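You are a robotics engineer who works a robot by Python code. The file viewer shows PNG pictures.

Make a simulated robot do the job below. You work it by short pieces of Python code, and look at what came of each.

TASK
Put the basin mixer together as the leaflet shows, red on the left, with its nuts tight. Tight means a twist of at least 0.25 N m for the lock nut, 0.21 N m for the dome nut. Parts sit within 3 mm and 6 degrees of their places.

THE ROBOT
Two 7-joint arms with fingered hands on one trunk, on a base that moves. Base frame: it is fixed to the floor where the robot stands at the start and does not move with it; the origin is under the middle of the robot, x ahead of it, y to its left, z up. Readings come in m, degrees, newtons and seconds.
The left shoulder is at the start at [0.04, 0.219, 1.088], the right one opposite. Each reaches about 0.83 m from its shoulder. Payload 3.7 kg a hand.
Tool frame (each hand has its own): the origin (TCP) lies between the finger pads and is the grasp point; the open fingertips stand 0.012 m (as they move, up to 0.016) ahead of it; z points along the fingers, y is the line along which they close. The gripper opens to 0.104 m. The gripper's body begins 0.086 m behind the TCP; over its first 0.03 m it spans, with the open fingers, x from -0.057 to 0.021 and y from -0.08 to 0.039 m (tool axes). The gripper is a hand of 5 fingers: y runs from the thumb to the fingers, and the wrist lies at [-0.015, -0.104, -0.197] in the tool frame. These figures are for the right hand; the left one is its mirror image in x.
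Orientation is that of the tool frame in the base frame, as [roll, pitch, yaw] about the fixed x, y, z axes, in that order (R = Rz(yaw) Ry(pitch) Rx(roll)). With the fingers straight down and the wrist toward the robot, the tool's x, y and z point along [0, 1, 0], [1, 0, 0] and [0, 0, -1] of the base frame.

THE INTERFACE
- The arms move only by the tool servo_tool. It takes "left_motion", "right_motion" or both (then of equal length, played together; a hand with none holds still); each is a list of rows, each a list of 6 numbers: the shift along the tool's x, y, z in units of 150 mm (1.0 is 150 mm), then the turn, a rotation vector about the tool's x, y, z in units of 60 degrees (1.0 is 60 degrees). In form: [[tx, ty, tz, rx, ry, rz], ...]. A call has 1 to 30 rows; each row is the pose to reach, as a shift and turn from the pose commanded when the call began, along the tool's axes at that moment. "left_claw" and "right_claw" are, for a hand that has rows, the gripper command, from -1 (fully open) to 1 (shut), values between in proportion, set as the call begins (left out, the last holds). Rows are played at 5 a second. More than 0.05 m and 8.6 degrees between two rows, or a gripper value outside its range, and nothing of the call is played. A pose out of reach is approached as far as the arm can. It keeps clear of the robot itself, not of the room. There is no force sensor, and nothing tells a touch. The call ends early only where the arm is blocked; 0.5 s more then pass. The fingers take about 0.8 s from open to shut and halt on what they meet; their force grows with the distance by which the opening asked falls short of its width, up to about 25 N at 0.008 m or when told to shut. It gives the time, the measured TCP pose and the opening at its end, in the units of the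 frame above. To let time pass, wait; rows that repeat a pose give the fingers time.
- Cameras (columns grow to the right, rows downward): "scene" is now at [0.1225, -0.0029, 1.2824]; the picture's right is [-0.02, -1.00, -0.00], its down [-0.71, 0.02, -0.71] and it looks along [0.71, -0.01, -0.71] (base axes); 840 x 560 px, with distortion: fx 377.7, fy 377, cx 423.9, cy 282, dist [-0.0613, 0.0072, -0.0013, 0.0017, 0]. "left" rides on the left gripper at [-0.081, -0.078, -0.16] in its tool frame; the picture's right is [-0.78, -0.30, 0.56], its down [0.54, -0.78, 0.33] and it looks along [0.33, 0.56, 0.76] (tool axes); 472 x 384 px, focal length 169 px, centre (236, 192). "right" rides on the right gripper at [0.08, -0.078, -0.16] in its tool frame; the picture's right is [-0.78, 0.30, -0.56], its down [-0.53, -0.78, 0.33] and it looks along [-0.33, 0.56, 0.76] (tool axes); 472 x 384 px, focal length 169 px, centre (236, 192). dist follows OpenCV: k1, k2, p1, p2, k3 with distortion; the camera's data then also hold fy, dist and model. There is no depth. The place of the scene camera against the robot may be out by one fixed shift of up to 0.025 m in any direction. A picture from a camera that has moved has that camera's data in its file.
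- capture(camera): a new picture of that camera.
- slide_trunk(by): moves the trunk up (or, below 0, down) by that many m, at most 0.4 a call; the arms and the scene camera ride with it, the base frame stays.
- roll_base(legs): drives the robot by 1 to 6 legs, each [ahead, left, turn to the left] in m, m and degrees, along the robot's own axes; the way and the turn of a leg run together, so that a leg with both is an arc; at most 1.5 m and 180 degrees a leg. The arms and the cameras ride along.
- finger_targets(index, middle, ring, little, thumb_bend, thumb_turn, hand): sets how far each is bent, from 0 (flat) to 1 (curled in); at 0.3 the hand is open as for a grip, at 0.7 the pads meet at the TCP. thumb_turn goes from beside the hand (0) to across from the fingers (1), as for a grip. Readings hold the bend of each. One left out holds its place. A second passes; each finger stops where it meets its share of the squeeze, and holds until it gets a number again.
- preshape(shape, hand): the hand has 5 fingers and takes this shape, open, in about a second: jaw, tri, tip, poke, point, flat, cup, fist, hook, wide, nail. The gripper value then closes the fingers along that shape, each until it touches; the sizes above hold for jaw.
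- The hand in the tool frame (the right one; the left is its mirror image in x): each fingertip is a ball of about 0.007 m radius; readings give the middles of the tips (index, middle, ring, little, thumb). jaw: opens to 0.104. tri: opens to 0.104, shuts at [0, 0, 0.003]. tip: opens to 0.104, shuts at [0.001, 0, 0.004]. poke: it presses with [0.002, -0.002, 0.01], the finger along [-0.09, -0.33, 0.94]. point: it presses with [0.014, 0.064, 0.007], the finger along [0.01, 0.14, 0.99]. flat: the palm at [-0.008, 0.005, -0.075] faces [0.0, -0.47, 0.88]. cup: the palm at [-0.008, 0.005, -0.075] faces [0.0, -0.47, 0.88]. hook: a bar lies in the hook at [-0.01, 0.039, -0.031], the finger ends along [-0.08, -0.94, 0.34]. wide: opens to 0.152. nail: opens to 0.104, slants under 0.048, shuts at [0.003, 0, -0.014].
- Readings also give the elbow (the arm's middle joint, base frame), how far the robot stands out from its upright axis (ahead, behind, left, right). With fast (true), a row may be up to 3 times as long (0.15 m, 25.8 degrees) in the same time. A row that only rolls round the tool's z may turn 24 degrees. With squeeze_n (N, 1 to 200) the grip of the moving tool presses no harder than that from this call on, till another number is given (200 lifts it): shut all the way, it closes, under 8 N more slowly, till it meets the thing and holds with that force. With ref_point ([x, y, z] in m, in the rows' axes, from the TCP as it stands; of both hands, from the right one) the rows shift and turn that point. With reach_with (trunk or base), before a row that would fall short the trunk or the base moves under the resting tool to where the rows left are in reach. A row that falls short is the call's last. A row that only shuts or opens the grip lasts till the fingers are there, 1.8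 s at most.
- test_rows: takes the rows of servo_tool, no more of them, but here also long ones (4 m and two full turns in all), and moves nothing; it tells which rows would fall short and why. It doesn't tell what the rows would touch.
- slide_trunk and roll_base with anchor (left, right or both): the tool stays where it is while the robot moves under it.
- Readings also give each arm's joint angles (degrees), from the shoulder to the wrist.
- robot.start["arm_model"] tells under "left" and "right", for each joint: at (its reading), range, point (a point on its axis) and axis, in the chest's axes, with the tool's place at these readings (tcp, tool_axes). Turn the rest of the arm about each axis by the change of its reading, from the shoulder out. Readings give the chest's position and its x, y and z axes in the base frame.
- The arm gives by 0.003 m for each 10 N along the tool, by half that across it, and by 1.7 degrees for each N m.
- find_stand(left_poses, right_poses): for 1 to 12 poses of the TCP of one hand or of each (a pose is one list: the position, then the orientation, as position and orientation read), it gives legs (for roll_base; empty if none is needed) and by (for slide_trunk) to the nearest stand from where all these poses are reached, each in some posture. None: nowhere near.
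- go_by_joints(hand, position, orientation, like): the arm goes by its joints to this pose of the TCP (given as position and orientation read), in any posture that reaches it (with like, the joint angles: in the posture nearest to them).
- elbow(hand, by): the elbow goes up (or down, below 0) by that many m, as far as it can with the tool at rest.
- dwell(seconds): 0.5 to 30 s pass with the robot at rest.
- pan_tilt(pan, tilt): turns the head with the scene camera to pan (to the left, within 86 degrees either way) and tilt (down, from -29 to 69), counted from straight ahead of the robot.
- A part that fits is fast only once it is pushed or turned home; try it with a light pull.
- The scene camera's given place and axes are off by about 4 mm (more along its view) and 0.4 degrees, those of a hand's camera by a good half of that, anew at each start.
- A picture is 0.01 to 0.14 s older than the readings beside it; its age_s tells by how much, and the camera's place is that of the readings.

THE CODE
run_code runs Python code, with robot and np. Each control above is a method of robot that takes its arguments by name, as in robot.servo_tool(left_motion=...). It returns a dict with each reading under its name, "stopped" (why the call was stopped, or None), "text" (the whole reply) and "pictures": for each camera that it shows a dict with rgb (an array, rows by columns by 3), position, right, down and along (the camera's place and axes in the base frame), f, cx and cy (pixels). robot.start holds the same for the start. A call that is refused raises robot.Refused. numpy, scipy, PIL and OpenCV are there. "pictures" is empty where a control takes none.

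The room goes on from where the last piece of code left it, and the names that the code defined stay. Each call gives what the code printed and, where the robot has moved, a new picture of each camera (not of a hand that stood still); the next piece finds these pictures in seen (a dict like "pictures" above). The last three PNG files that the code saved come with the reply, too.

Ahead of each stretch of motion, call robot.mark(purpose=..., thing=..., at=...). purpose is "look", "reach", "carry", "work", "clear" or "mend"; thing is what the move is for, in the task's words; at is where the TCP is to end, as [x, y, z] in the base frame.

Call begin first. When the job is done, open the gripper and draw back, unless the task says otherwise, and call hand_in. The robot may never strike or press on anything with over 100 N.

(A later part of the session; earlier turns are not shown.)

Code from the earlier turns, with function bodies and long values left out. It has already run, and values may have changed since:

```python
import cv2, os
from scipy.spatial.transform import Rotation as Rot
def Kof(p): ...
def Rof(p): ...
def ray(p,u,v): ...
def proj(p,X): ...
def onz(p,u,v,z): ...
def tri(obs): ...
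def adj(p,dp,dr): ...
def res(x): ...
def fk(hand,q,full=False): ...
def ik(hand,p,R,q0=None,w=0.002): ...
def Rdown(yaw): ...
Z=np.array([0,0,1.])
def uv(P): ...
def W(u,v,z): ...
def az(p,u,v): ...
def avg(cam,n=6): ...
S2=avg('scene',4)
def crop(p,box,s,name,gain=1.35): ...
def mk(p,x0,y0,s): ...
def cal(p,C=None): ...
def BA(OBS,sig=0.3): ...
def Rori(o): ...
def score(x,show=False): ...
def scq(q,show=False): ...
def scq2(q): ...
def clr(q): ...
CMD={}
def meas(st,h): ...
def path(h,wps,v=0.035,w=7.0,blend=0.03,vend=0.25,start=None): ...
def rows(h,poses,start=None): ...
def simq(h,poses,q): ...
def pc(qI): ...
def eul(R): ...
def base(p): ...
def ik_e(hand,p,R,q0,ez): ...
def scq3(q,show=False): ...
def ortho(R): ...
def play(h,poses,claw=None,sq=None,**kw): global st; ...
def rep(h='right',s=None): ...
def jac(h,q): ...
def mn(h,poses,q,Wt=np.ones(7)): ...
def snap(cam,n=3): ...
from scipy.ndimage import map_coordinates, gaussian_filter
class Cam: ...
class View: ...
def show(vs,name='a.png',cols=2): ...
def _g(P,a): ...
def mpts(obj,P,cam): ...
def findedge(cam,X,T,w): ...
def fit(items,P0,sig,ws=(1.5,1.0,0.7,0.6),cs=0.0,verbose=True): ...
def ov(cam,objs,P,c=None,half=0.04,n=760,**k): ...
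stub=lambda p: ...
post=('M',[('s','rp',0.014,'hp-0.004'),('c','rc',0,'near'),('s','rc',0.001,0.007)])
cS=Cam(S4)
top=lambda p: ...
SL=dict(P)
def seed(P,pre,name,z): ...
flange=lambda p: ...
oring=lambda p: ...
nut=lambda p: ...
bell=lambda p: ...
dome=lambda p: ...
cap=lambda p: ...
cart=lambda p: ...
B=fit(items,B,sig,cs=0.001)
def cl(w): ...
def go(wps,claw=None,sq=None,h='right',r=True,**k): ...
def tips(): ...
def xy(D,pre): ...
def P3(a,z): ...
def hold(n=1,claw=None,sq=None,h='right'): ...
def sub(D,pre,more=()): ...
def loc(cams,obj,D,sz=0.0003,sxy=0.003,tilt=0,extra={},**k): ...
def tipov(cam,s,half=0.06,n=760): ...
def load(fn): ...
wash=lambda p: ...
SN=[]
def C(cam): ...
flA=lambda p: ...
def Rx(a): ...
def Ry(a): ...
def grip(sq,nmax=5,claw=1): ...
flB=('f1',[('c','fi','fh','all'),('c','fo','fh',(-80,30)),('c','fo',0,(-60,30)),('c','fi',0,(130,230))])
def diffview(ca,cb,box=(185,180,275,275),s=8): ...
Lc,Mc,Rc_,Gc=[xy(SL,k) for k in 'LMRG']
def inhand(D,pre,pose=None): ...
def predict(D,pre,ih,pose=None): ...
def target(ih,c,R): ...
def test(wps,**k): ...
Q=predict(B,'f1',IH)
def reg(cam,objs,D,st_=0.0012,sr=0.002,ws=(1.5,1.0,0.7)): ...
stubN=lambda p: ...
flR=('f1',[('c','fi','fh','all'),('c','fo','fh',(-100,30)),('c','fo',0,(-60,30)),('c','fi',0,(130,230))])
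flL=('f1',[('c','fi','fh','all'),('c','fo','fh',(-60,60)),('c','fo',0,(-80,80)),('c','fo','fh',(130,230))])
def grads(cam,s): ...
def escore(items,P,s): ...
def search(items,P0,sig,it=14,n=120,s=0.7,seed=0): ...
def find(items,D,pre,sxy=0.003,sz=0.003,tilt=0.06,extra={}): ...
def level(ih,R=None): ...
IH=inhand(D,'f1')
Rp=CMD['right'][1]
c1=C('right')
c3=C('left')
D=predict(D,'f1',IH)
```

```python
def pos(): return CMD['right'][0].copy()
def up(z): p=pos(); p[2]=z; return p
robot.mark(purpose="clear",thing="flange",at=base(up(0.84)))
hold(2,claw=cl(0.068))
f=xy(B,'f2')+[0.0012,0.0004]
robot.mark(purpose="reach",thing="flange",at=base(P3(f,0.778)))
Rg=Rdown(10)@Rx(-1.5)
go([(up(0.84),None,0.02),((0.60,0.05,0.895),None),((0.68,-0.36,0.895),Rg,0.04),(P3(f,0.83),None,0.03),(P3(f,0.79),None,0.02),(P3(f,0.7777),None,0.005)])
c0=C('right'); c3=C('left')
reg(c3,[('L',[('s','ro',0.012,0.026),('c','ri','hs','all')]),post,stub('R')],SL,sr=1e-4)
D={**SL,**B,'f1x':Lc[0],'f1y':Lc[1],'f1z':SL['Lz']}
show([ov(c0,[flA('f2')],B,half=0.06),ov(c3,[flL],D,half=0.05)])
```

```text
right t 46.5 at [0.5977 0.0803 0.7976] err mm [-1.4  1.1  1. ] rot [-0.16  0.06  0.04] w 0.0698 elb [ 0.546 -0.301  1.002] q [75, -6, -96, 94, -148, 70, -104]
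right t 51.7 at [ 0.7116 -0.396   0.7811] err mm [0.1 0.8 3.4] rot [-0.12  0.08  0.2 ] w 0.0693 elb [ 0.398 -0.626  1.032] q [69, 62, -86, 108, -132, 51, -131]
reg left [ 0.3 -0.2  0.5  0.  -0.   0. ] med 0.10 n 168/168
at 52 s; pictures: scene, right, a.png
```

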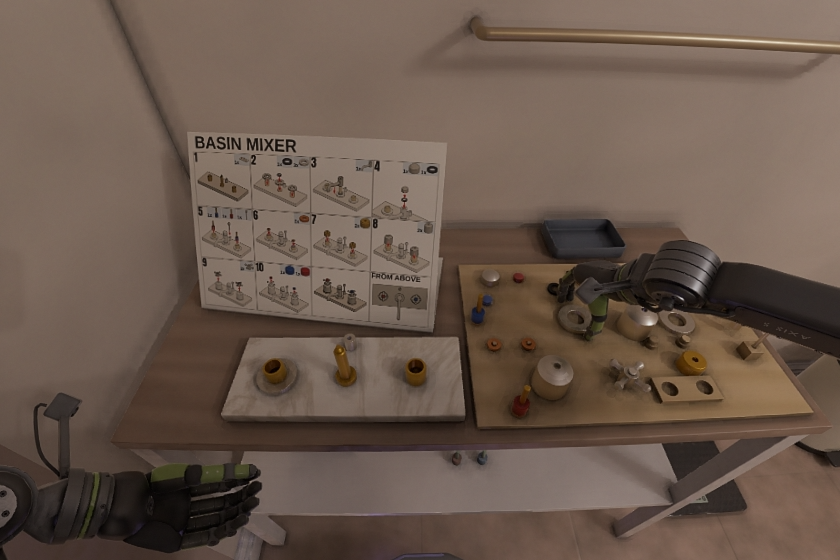

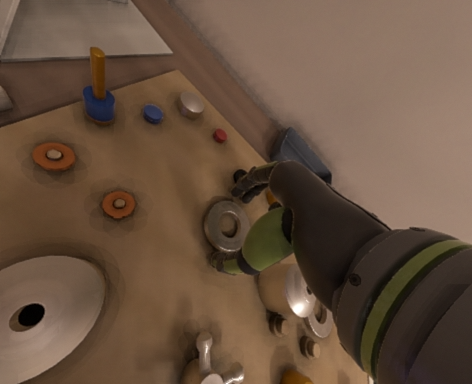

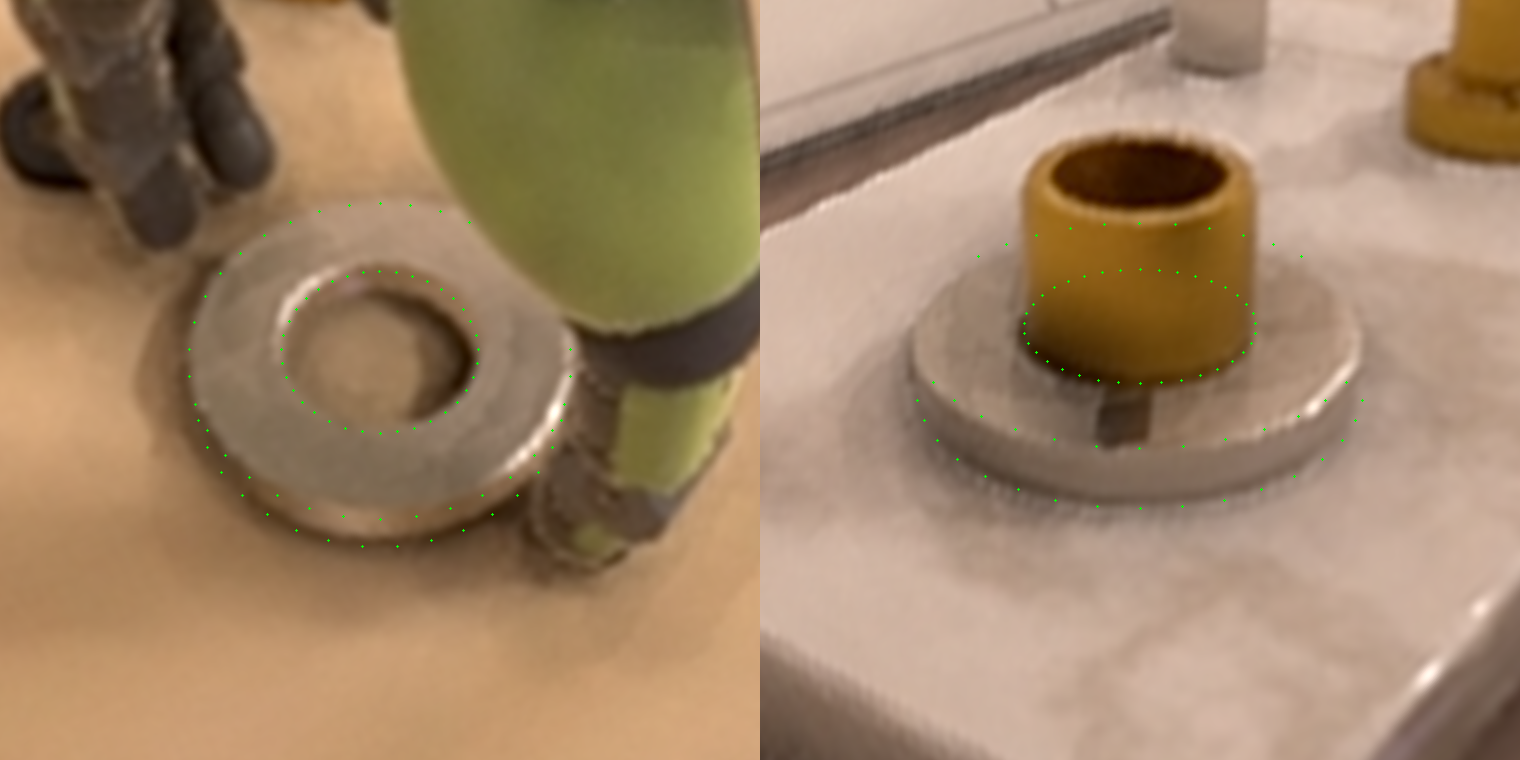

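```python
grip(5.5)
robot.mark(purpose="carry",thing="flange",at=base(P3(Rc_,0.796)))
go([(P3(f,0.793),None,0.005),(P3(f,0.81),None,0.01)]); print(tips()[[0,1,4]])
c4=C('right'); c5=C('scene')
flR=('f',flR[1]); flL=('f',flL[1]); flB=('f',flB[1])
B.update(fi=.0151,fo=.0289,fh=.0079)
D=predict({**SL,**B},'f',IH)
show([ov(c4,[flR],D,half=0.06),ov(c5,[flB],D,half=0.06)])
```

```text
right t 53.4 at [ 0.7113 -0.3962  0.7805] err mm [-0.2  0.6  2.8] rot [-0.13  0.18  0.2 ] w 0.0505 elb [ 0.398 -0.626  1.032] q [69, 62, -86, 108, -132, 51, -131]
 w 0.0502
[[ 0.0087  0.0274  0.0041]
 [-0.0092  0.0259  0.0041]
 [ 0.0004 -0.0403  0.003 ]]
right t 55.7 at [ 0.711  -0.3962  0.8122] err mm [-0.5  0.6  2.2] rot [-0.2  -0.04  0.2 ] w 0.0435 elb [ 0.393 -0.627  1.042] q [72, 64, -84, 111, -128, 55, -133]
[[ 0.0089  0.0229  0.0038]
 [-0.0081  0.0253  0.0049]
 [ 0.0013 -0.037   0.003 ]]
at 56 s; pictures: scene, right, a.png
```

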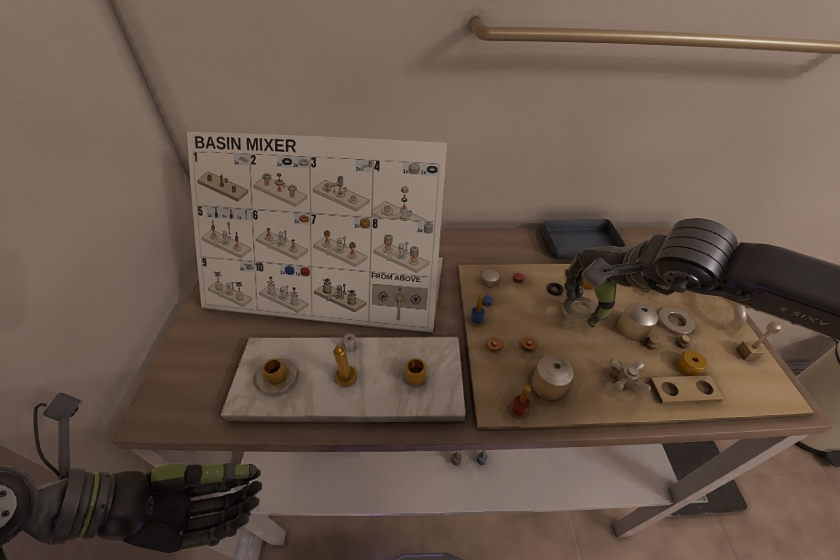

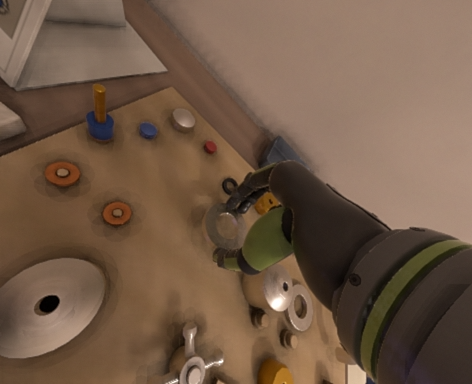

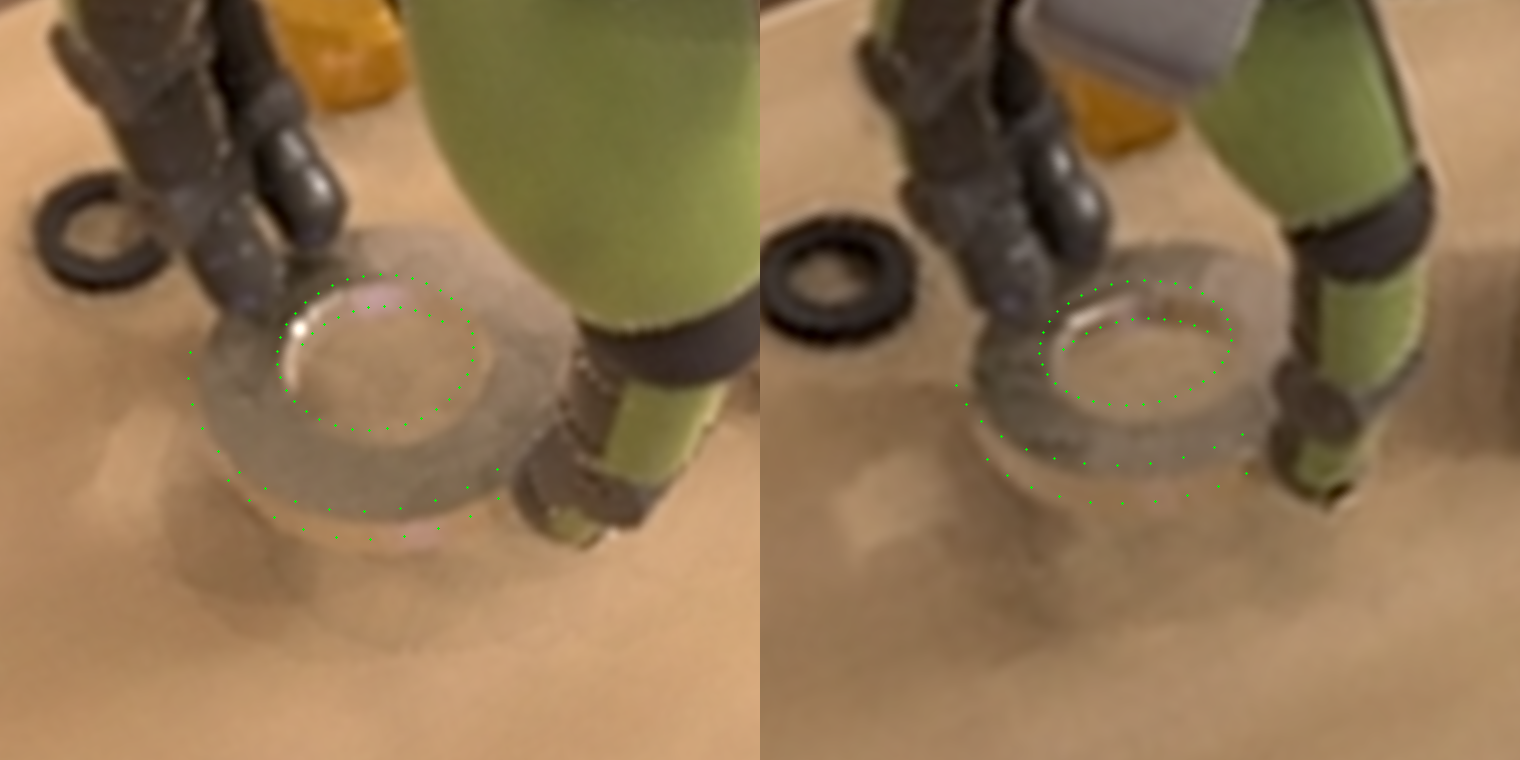

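```python
IH=(IH[0]+[0,-0.0033,0],IH[1])
Rp=level(IH,Rdown(20))
wps=[((0.70,-0.38,0.868),None,0.02),(P3(Rc_+[0.01,-0.03],0.868),Rp,0.03),(*target(IH,P3(Rc_,0.83),Rp),0.02),(*target(IH,P3(Rc_,0.814),Rp),0.012)]
go(wps)
c1=C('right'); c3=C('left'); c2=C('scene')
D=predict(D,'f',IH)
reg(c3,[stubN('R'),post],D,sr=1e-4)
reg(c1,[('R',[('c','ro',0,(-50,50)),('c','ro','hs-.002',(135,225))])],SL,sr=1e-4)
D=find([(c1,flR),(c3,flL)],D,'f',.002,.002,.04)
show([ov(c1,[flR,stub('R')],D,half=0.05),ov(c3,[flL,stub('R')],D,half=0.05)])
print(inhand(D,'f'), xy(D,'f')-Rc_)
```

```text
right t 59.4 at [ 0.6005 -0.1212  0.8308] err mm [0.1 1.  0.3] rot [-0.29  0.13  0.  ] w 0.043 elb [ 0.525 -0.472  1.002] q [74, 26, -90, 128, -150, 85, -97]
reg left [ 1.1  0.3 -0.1  0.  -0.   0. ] med 0.10 n 80/80
reg right [ 0.1  0.9 -0.9  0.   0.   0. ] med 0.28 n 21/21
fx=598.2(0.2) fy=-120.5(0.1) fz=815.0(0.1) fa=15.1(6.7) fb=-9.4(5.4) | med res 0.11 px
(array([ 0.0019, -0.0036,  0.0153]), array([ 0.0126,  0.1452, -0.9893])) [-0.0004  0.0019]
at 59 s; pictures: scene, right, a.png
```

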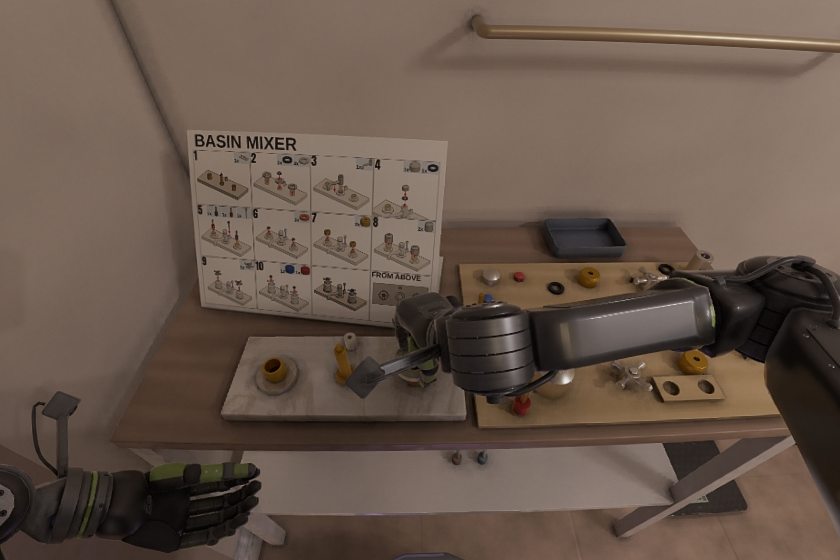

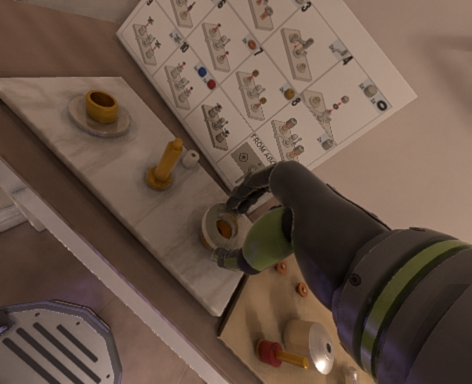

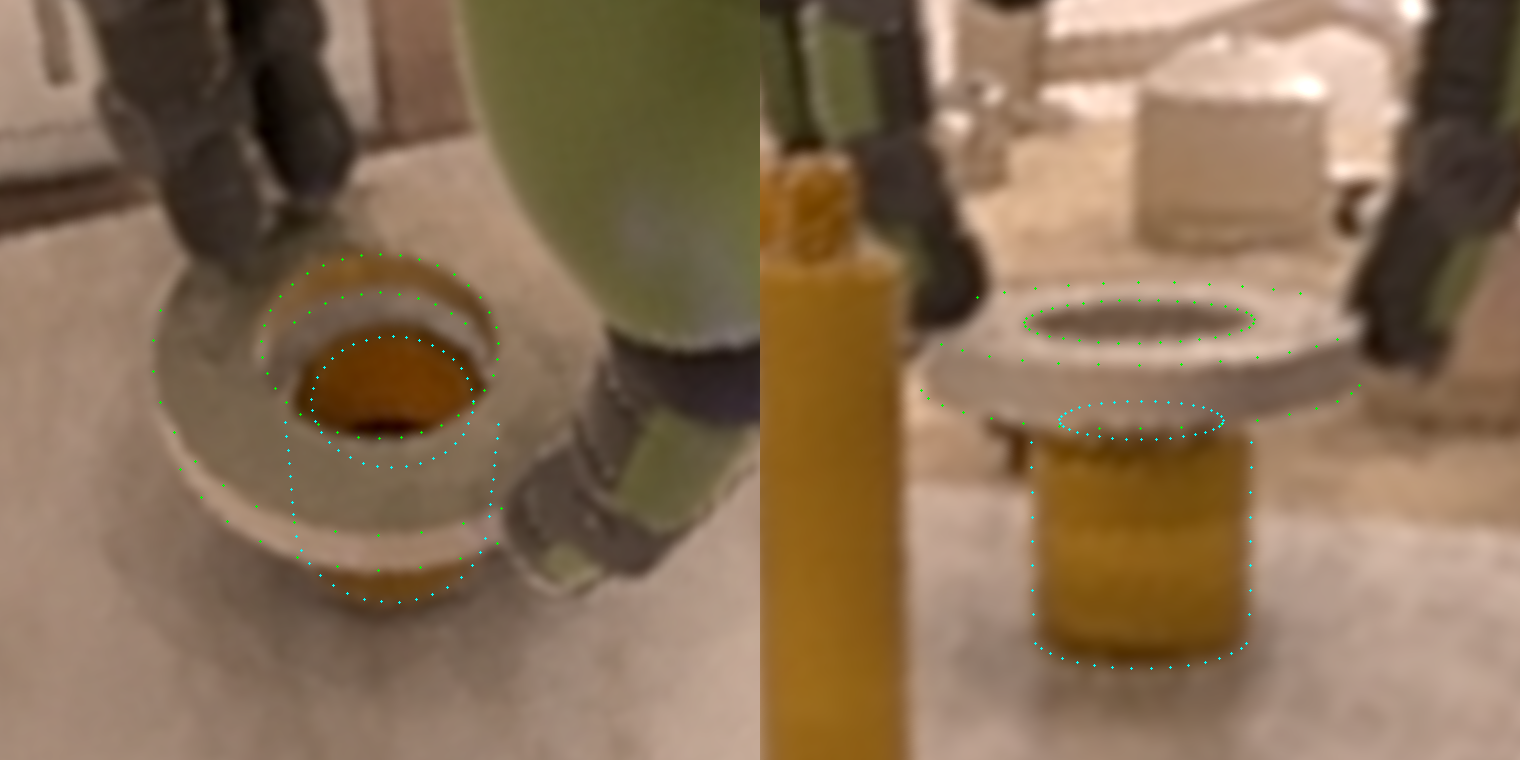

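```python
D['fy']-=0.0003
IH=inhand(D,'f'); Rp=level(IH)
go([(*target(IH,P3(Rc_,0.8115),Rp),0.002),(*target(IH,P3(Rc_,0.803),Rp),0.004),(*target(IH,P3(Rc_,0.7803),Rp),0.008)])
c1=C('right'); c3=C('left'); D=predict(D,'f',IH)
show([ov(c1,[flR],D,half=0.05),ov(c3,[flL],D,half=0.05)])
```

```text
right t 61.5 at [ 0.6004 -0.1233  0.7964] err mm [-0.1  0.3  0.5] rot [ 0.09 -0.02  0.08] w 0.0422 elb [ 0.516 -0.478  0.985] q [71, 26, -95, 126, -157, 83, -96]
at 62 s; pictures: scene, right, a.png
```

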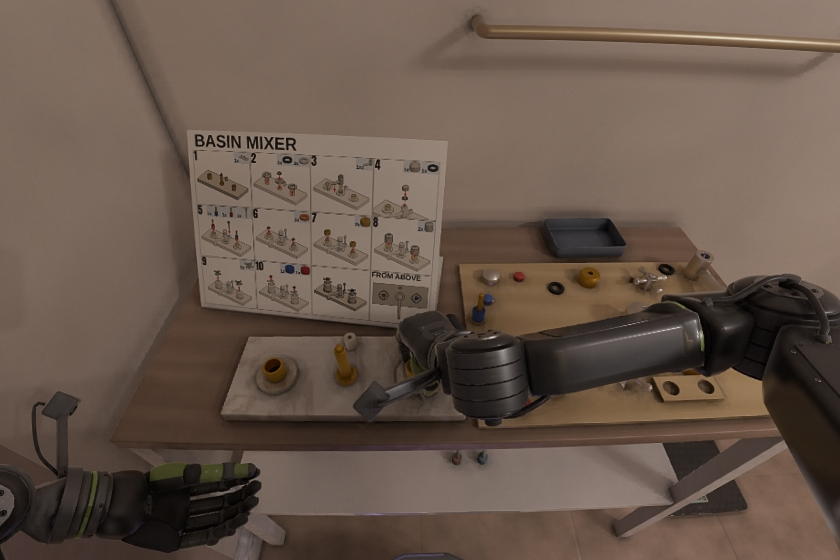

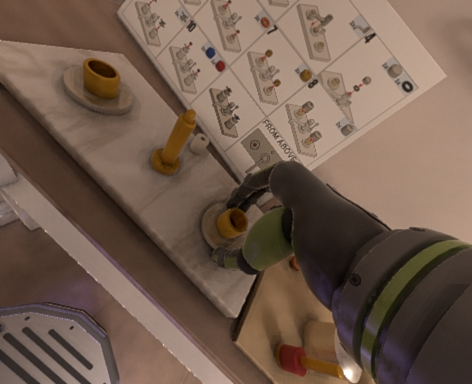

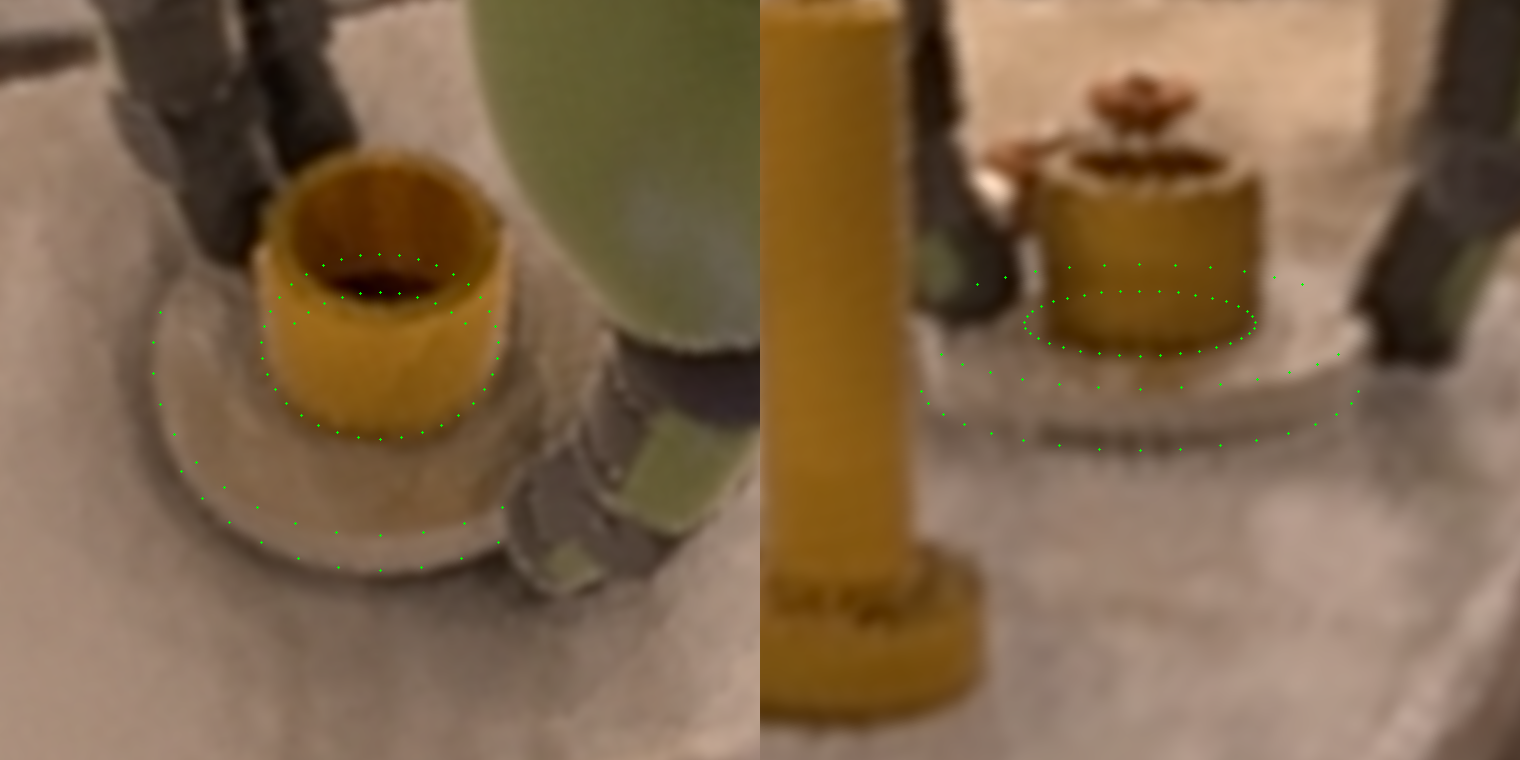

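```python
cS2=Cam(S2)
def g(x,y,z): return cS2.onz(600+x/7,240+y/7,z)
for n,a in dict(h2a=(292,215,.787),h2b=(452,268,.787),h2c=(412,358,.787),h2d=(255,297,.787),h1a=(100,868,.787),h1b=(285,885,.787),h1c=(335,1040,.787),h1d=(140,1025,.787),peg1=(382,700,.783),peg2=(609,694,.783),outlet=(945,610,.772),bend=(985,470,.815)).items(): print(n,g(*a))
v=View(cS,(0.69,-0.46,0.772),0.27,1300,top=True)
for u_ in np.arange(0.5,0.9,0.05):
    for v_ in np.arange(-0.7,-0.19,0.05):
        v.dots([[u_,v_,0.772]],(0,255,0),2); x,y=v.pr([[u_,v_,0.772]])[0]; v.dr.text((x+3,y),'%d,%d'%(round(u_*100),round(v_*100)),fill=(0,0,0))
show([v])
```

```text
h2a [ 0.8098 -0.5526  0.787 ]
h2b [ 0.7886 -0.5879  0.787 ]
h2c [ 0.7561 -0.561   0.787 ]
h2d [ 0.779  -0.5285  0.787 ]
h1a [ 0.6082 -0.4201  0.787 ]
h1b [ 0.6024 -0.4591  0.787 ]
h1c [ 0.5655 -0.454   0.787 ]
h1d [ 0.5707 -0.4143  0.787 ]
peg1 [ 0.6526 -0.5062  0.783 ]
peg2 [ 0.6522 -0.5617  0.783 ]
outlet [ 0.6816 -0.6724  0.772 ]
bend [ 0.6901 -0.6609  0.815 ]
at 62 s; pictures: a.png
```

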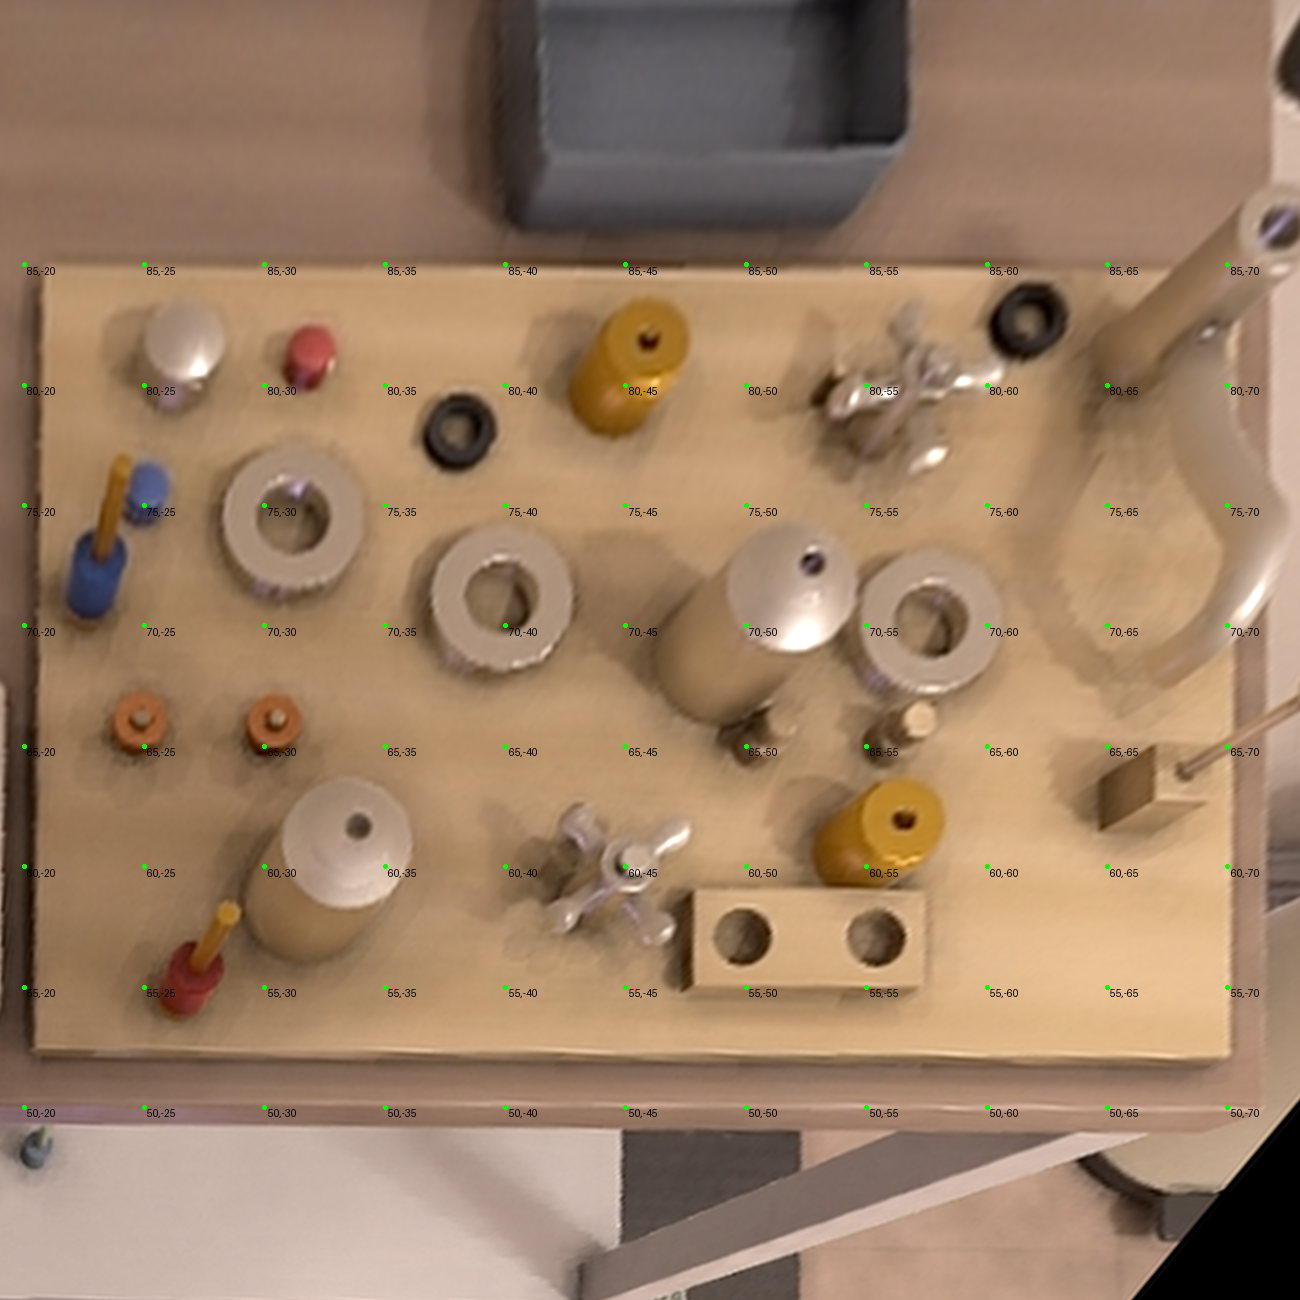

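```python
robot.mark(purpose="clear",thing="flange",at=base(up(0.84)))
hold(2,claw=cl(0.068))
Rg=Rdown(-48)@Rx(-1.5)
f=xy(B,'f3')+0.0005*Rg[:2,1]
robot.mark(purpose="reach",thing="flange",at=base(P3(f,0.778)))
wps=[(up(0.84),None,0.02),((0.615,-0.16,0.885),None),((0.69,-0.54,0.885),Rg,0.04),(P3(f,0.85),None,0.03),(P3(f,0.815),None,0.02)]
if test(wps): go(wps)
c0=C('right')
Q=find([(c0,flA('f3'))],B,'f3',.002,.0002,0)
show([ov(c0,[flA('f3')],Q,half=0.1),ov(C('scene'),[flA('f3')],Q,half=0.1)])
```

```text
right t 63.0 at [ 0.5999 -0.1216  0.7981] err mm [-0.6  2.   2.2] rot [ 0.15  0.11 -0.01] w 0.0784 elb [ 0.521 -0.478  0.986] q [71, 26, -94, 126, -156, 83, -96]
19 every row is in reach
right t 68.5 at [ 0.6997 -0.575   0.8164] err mm [-0.8  0.1  1.4] rot [ 0.08  0.21 -0.1 ] w 0.0666 elb [ 0.363 -0.647  1.05 ] q [74, 70, -83, 104, -136, 79, -92]
f3x=699.6(0.1) f3y=-575.3(0.1) f3z=765.6(0.2) | med res 0.10 px
at 68 s; pictures: scene, right, a.png
```

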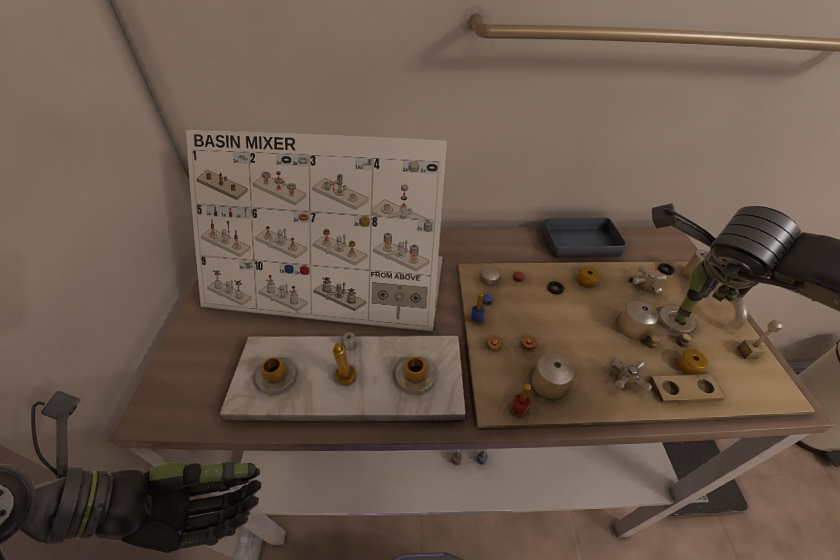

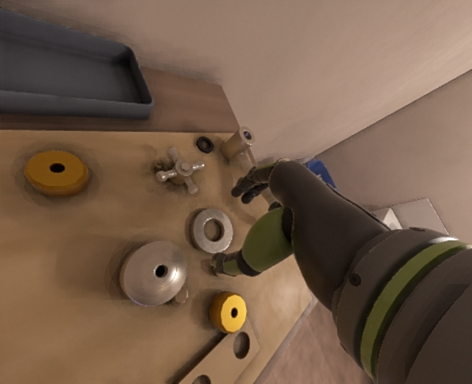

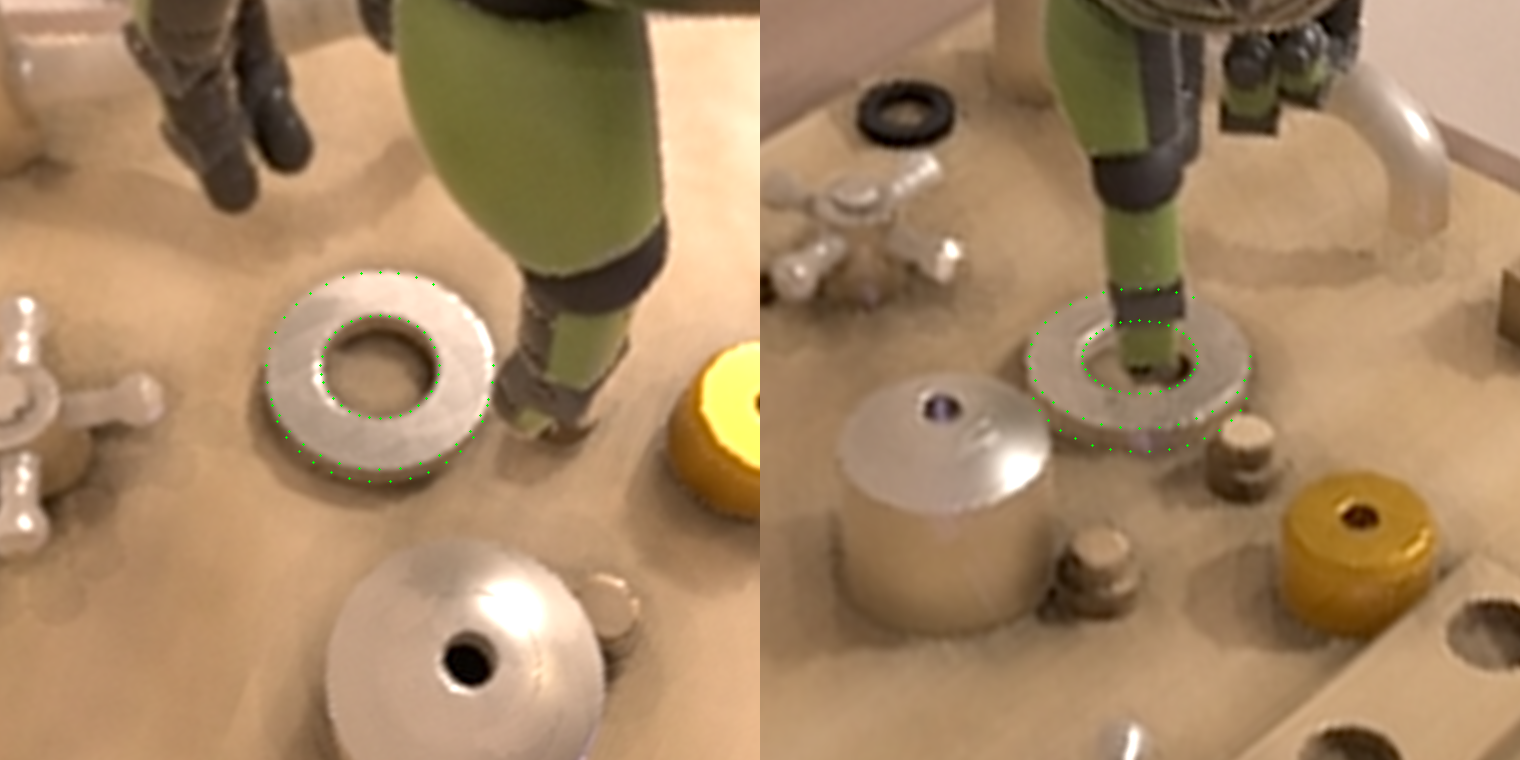

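```python
cSp=c0
f=xy(Q,'f3')+0.0012*Rg[:2,1]
go([(P3(f,0.79),None,0.012),(P3(f,0.7777),None,0.005)])
cSp2=C('right')
grip(5.5)
robot.mark(purpose="carry",thing="flange",at=base(P3(Mc,0.796)))
go([(P3(f,0.793),None,0.005),(P3(f,0.815),None,0.01)]); print(tips()[[0,1,4]])
c4=C('right'); c5=C('scene')
D=predict({**SL,**B},'f',IH)
show([ov(c4,[flR],D,half=0.06),ov(c5,[flB],D,half=0.06)])
```

```text
right t 70.2 at [ 0.7004 -0.5749  0.7801] err mm [0.1 1.3 2.4] rot [ 0.16  0.28 -0.  ] w 0.0666 elb [ 0.37  -0.644  1.039] q [70, 69, -85, 101, -139, 75, -89]
right t 71.9 at [ 0.7    -0.575   0.7804] err mm [-0.4  1.2  2.7] rot [ 0.22  0.2  -0.1 ] w 0.0498 elb [ 0.37  -0.644  1.039] q [70, 69, -85, 101, -139, 75, -89]
 w 0.0498
[[ 0.0095  0.0315  0.0043]
 [-0.0087  0.03    0.0043]
 [-0.0004 -0.0357  0.003 ]]
right t 74.3 at [ 0.6998 -0.5743  0.8166] err mm [-0.6  1.9  1.6] rot [ 0.02  0.28 -0.1 ] w 0.0154 elb [ 0.364 -0.647  1.051] q [73, 70, -82, 103, -136, 79, -92]
[[ 0.0073  0.0129  0.0036]
 [-0.008   0.0129  0.0037]
 [ 0.     -0.0174  0.003 ]]
at 75 s; pictures: scene, right, a.png
```

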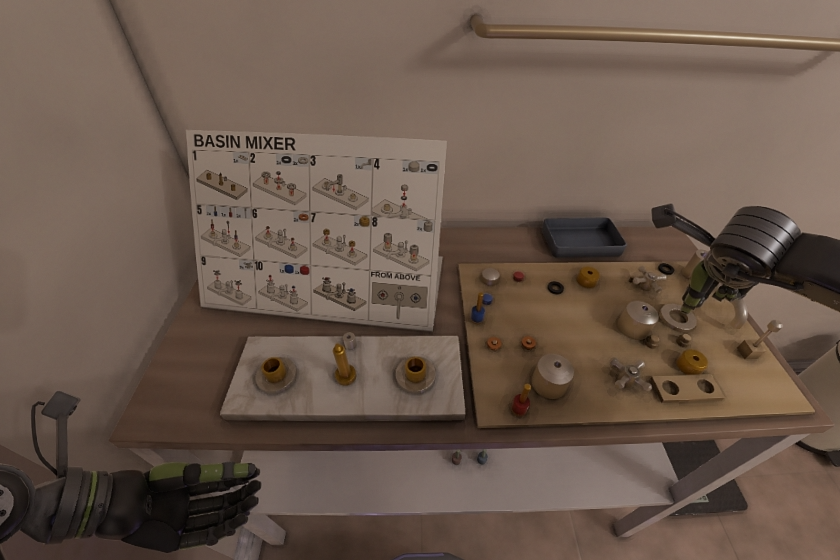

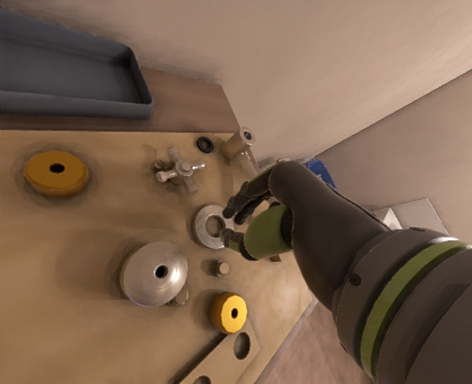

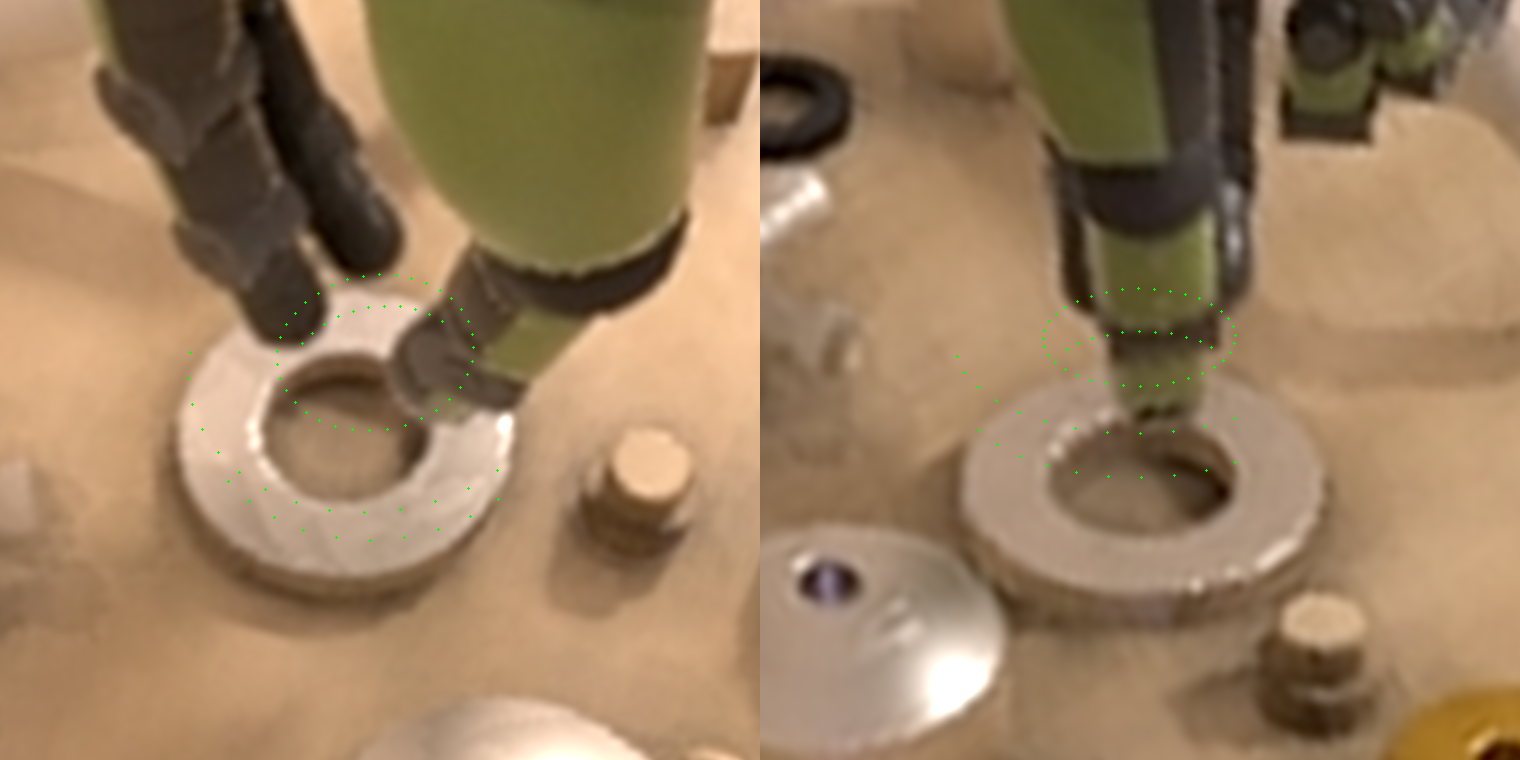

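```python
Q=dict(B); Q['f3x']+=0.002;Q['f3y']-=0.003
Q=find([(c4,('f3',[('c','fi','fh',(-130,60)),('c','fo','fh',(-110,80))])),(c5,flA('f3'))],Q,'f3',.003,.0002,0)
Rg=Rdown(-48)@Rx(-0.5)
f=xy(Q,'f3')+0.001*Rg[:2,1]
robot.mark(purpose="mend",thing="flange",at=base(P3(f,0.777)))
go([(P3(f,0.80),Rg,0.005),(P3(f,0.79),None,0.008),(P3(f,0.7770),None,0.005)],claw=cl(0.067))
grip(9)
robot.mark(purpose="carry",thing="flange",at=base(P3(Mc,0.796)))
c0=C('right')
go([(P3(f,0.793),None,0.005),(P3(f,0.805),None,0.01)]); print(tips()[[0,1,4]])
c4=C('right'); c5=C('scene')
show(diffview(c0,c4))
```

```text
f3x=705.0(0.1) f3y=-579.6(0.2) f3z=765.2(0.2) | med res 0.29 px
right t 76.6 at [ 0.706  -0.579   0.7798] err mm [0.4 1.3 2.8] rot [-0.07 -0.07 -0.1 ] w 0.0691 elb [ 0.37 -0.64  1.04] q [70, 68, -84, 99, -138, 74, -91]
right t 77.5 at [ 0.7063 -0.5793  0.7798] err mm [0.6 1.  2.8] rot [ 0.   0.  -0.1] w 0.0551 elb [ 0.37 -0.64  1.04] q [70, 68, -84, 99, -138, 74, -91]
 w 0.0511 w 0.0497 w 0.0497
[[ 0.0097  0.03    0.0042]
 [-0.0092  0.0287  0.0037]
 [ 0.0005 -0.0371  0.003 ]]
right t 80.9 at [ 0.7042 -0.5788  0.8072] err mm [-1.4  1.6  2.2] rot [-0.14  0.01 -0.1 ] w 0.0295 elb [ 0.365 -0.644  1.048] q [72, 69, -82, 101, -136, 78, -93]
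[[ 0.0087  0.0201  0.004 ]
 [-0.009   0.0181  0.0032]
 [-0.0005 -0.0205  0.0015]]
at 82 s; pictures: scene, right, a.png
```

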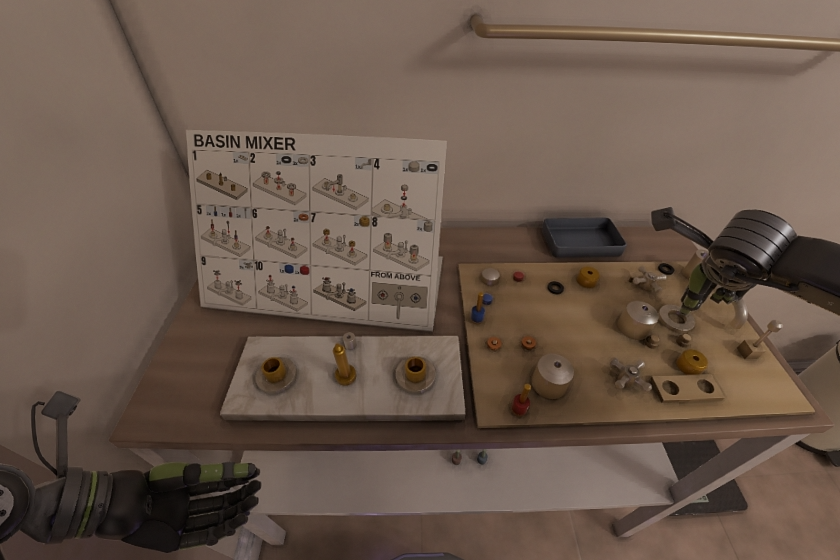

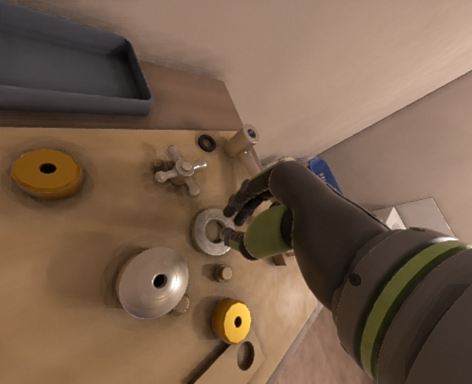

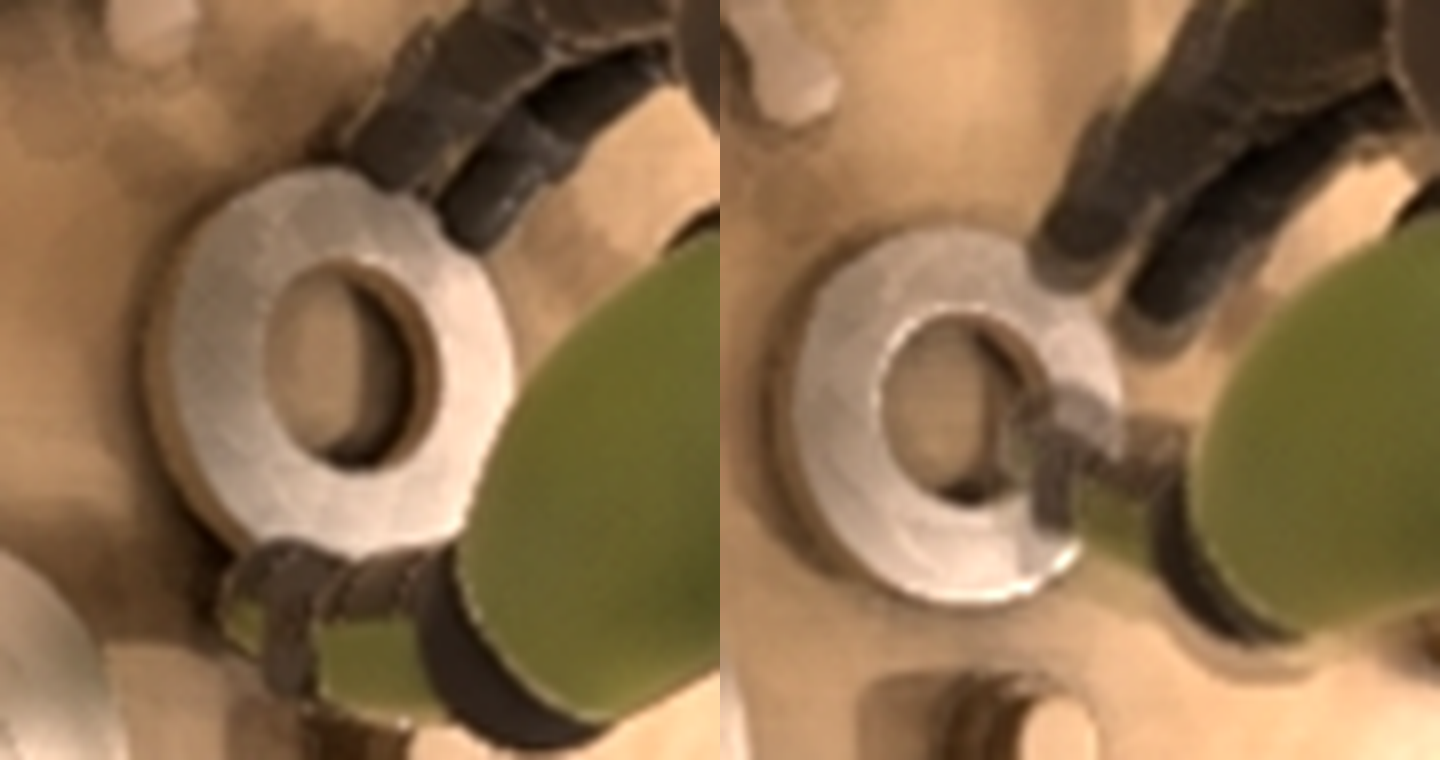

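```python
rs=[c for c in SN if c.p['cam']=='right']
for i,c in enumerate(rs): print(i,c.p['cmd']['right'][0].round(4),end=' | ')
print()
sel=[c for c in rs if c.p['cmd']['right'][0][1]<-0.55]
cs_=[Cam(c.p) for c in sel]
ob=[nut('n1'),nut('n2'),('b2',[('c','bi','bt','all'),('c','br','bh','all')]),oring('o2')]
sg={k:0.002 for k in ['nr','nh','ni','bi','bt','br','bh','oo','oi','oh']}
for o in ob: sg.update({o[0]+'x':.001,o[0]+'y':.001,o[0]+'z':.0005})
Q2=fit([(c,o) for c in cs_ for o in ob],B,sg,cs=0.002)
camoff=np.array([0.0800,-0.078,-0.160])
for c in cs_:
    p,R=c.p['cmd']['right']; print(p,'cam-cmd (tool)',((R.T@(c.o-p)-camoff)*1000).round(1))
show([ov(cs_[1],ob,Q2,(0.70,-0.53,0.77),0.15,760),ov(cs_[3],ob,Q2,(0.70,-0.53,0.77),0.15,760)])
```

```text
0 [ 0.743  -0.3116  0.8   ] | 1 [ 0.743  -0.3116  0.79  ] | 2 [ 0.7383 -0.3124  0.7777] | 3 [ 0.7383 -0.3124  0.796 ] | 4 [ 0.7383 -0.3124  0.82  ] | 5 [0.6004 0.0806 0.8345] | 6 [0.599  0.0784 0.8283] | 7 [0.5991 0.0792 0.7966] | 8 [ 0.7115 -0.3968  0.7777] | 9 [ 0.7115 -0.3968  0.81  ] | 10 [ 0.6004 -0.1222  0.8305] | 11 [ 0.6005 -0.1237  0.7959] | 12 [ 0.7004 -0.5751  0.815 ] | 13 [ 0.7004 -0.5762  0.7777] | 14 [ 0.7004 -0.5762  0.815 ] | 15 [ 0.7056 -0.5803  0.777 ] | 16 [ 0.7056 -0.5803  0.805 ] | 
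nr=17.6(0.1) nh=24.6(0.2) ni=4.5(0.0) bi=4.2(0.0) bt=45.7(0.9) br=24.9(0.2) bh=42.9(0.9) oo=14.5(0.1) oi=8.1(0.1) oh=8.3(0.8) n1x=801.4(0.5) n1y=-448.3(0.5) n1z=765.2(0.4) n2x=609.8(0.6) n2y=-551.3(0.5) n2z=765.3(0.4) b2x=688.3(0.5) b2y=-492.2(0.5) b2z=765.0(0.5) o2x=829.8(0.6) o2y=-619.4(0.6) o2z=765.2(0.4) | med res 0.18 px
cam shifts mm [[0.4, 0.5, 1.0], [-0.4, 0.9, 0.6], [-0.5, 0.4, -0.3], [0.9, 0.0, 0.6], [1.1, 1.2, -0.1]]
[ 0.7004 -0.5751  0.815 ] cam-cmd (tool) [-0.5  0.4 -2.6]
[ 0.7004 -0.5762  0.7777] cam-cmd (tool) [ 0.4  0.4 -3.1]
[ 0.7004 -0.5762  0.815 ] cam-cmd (tool) [ 0.5  0.2 -2.3]
[ 0.7056 -0.5803  0.777 ] cam-cmd (tool) [ 0.6  0.4 -3.6]
[ 0.7056 -0.5803  0.805 ] cam-cmd (tool) [-0.4 -1.  -1.6]
at 82 s; pictures: a.png
```

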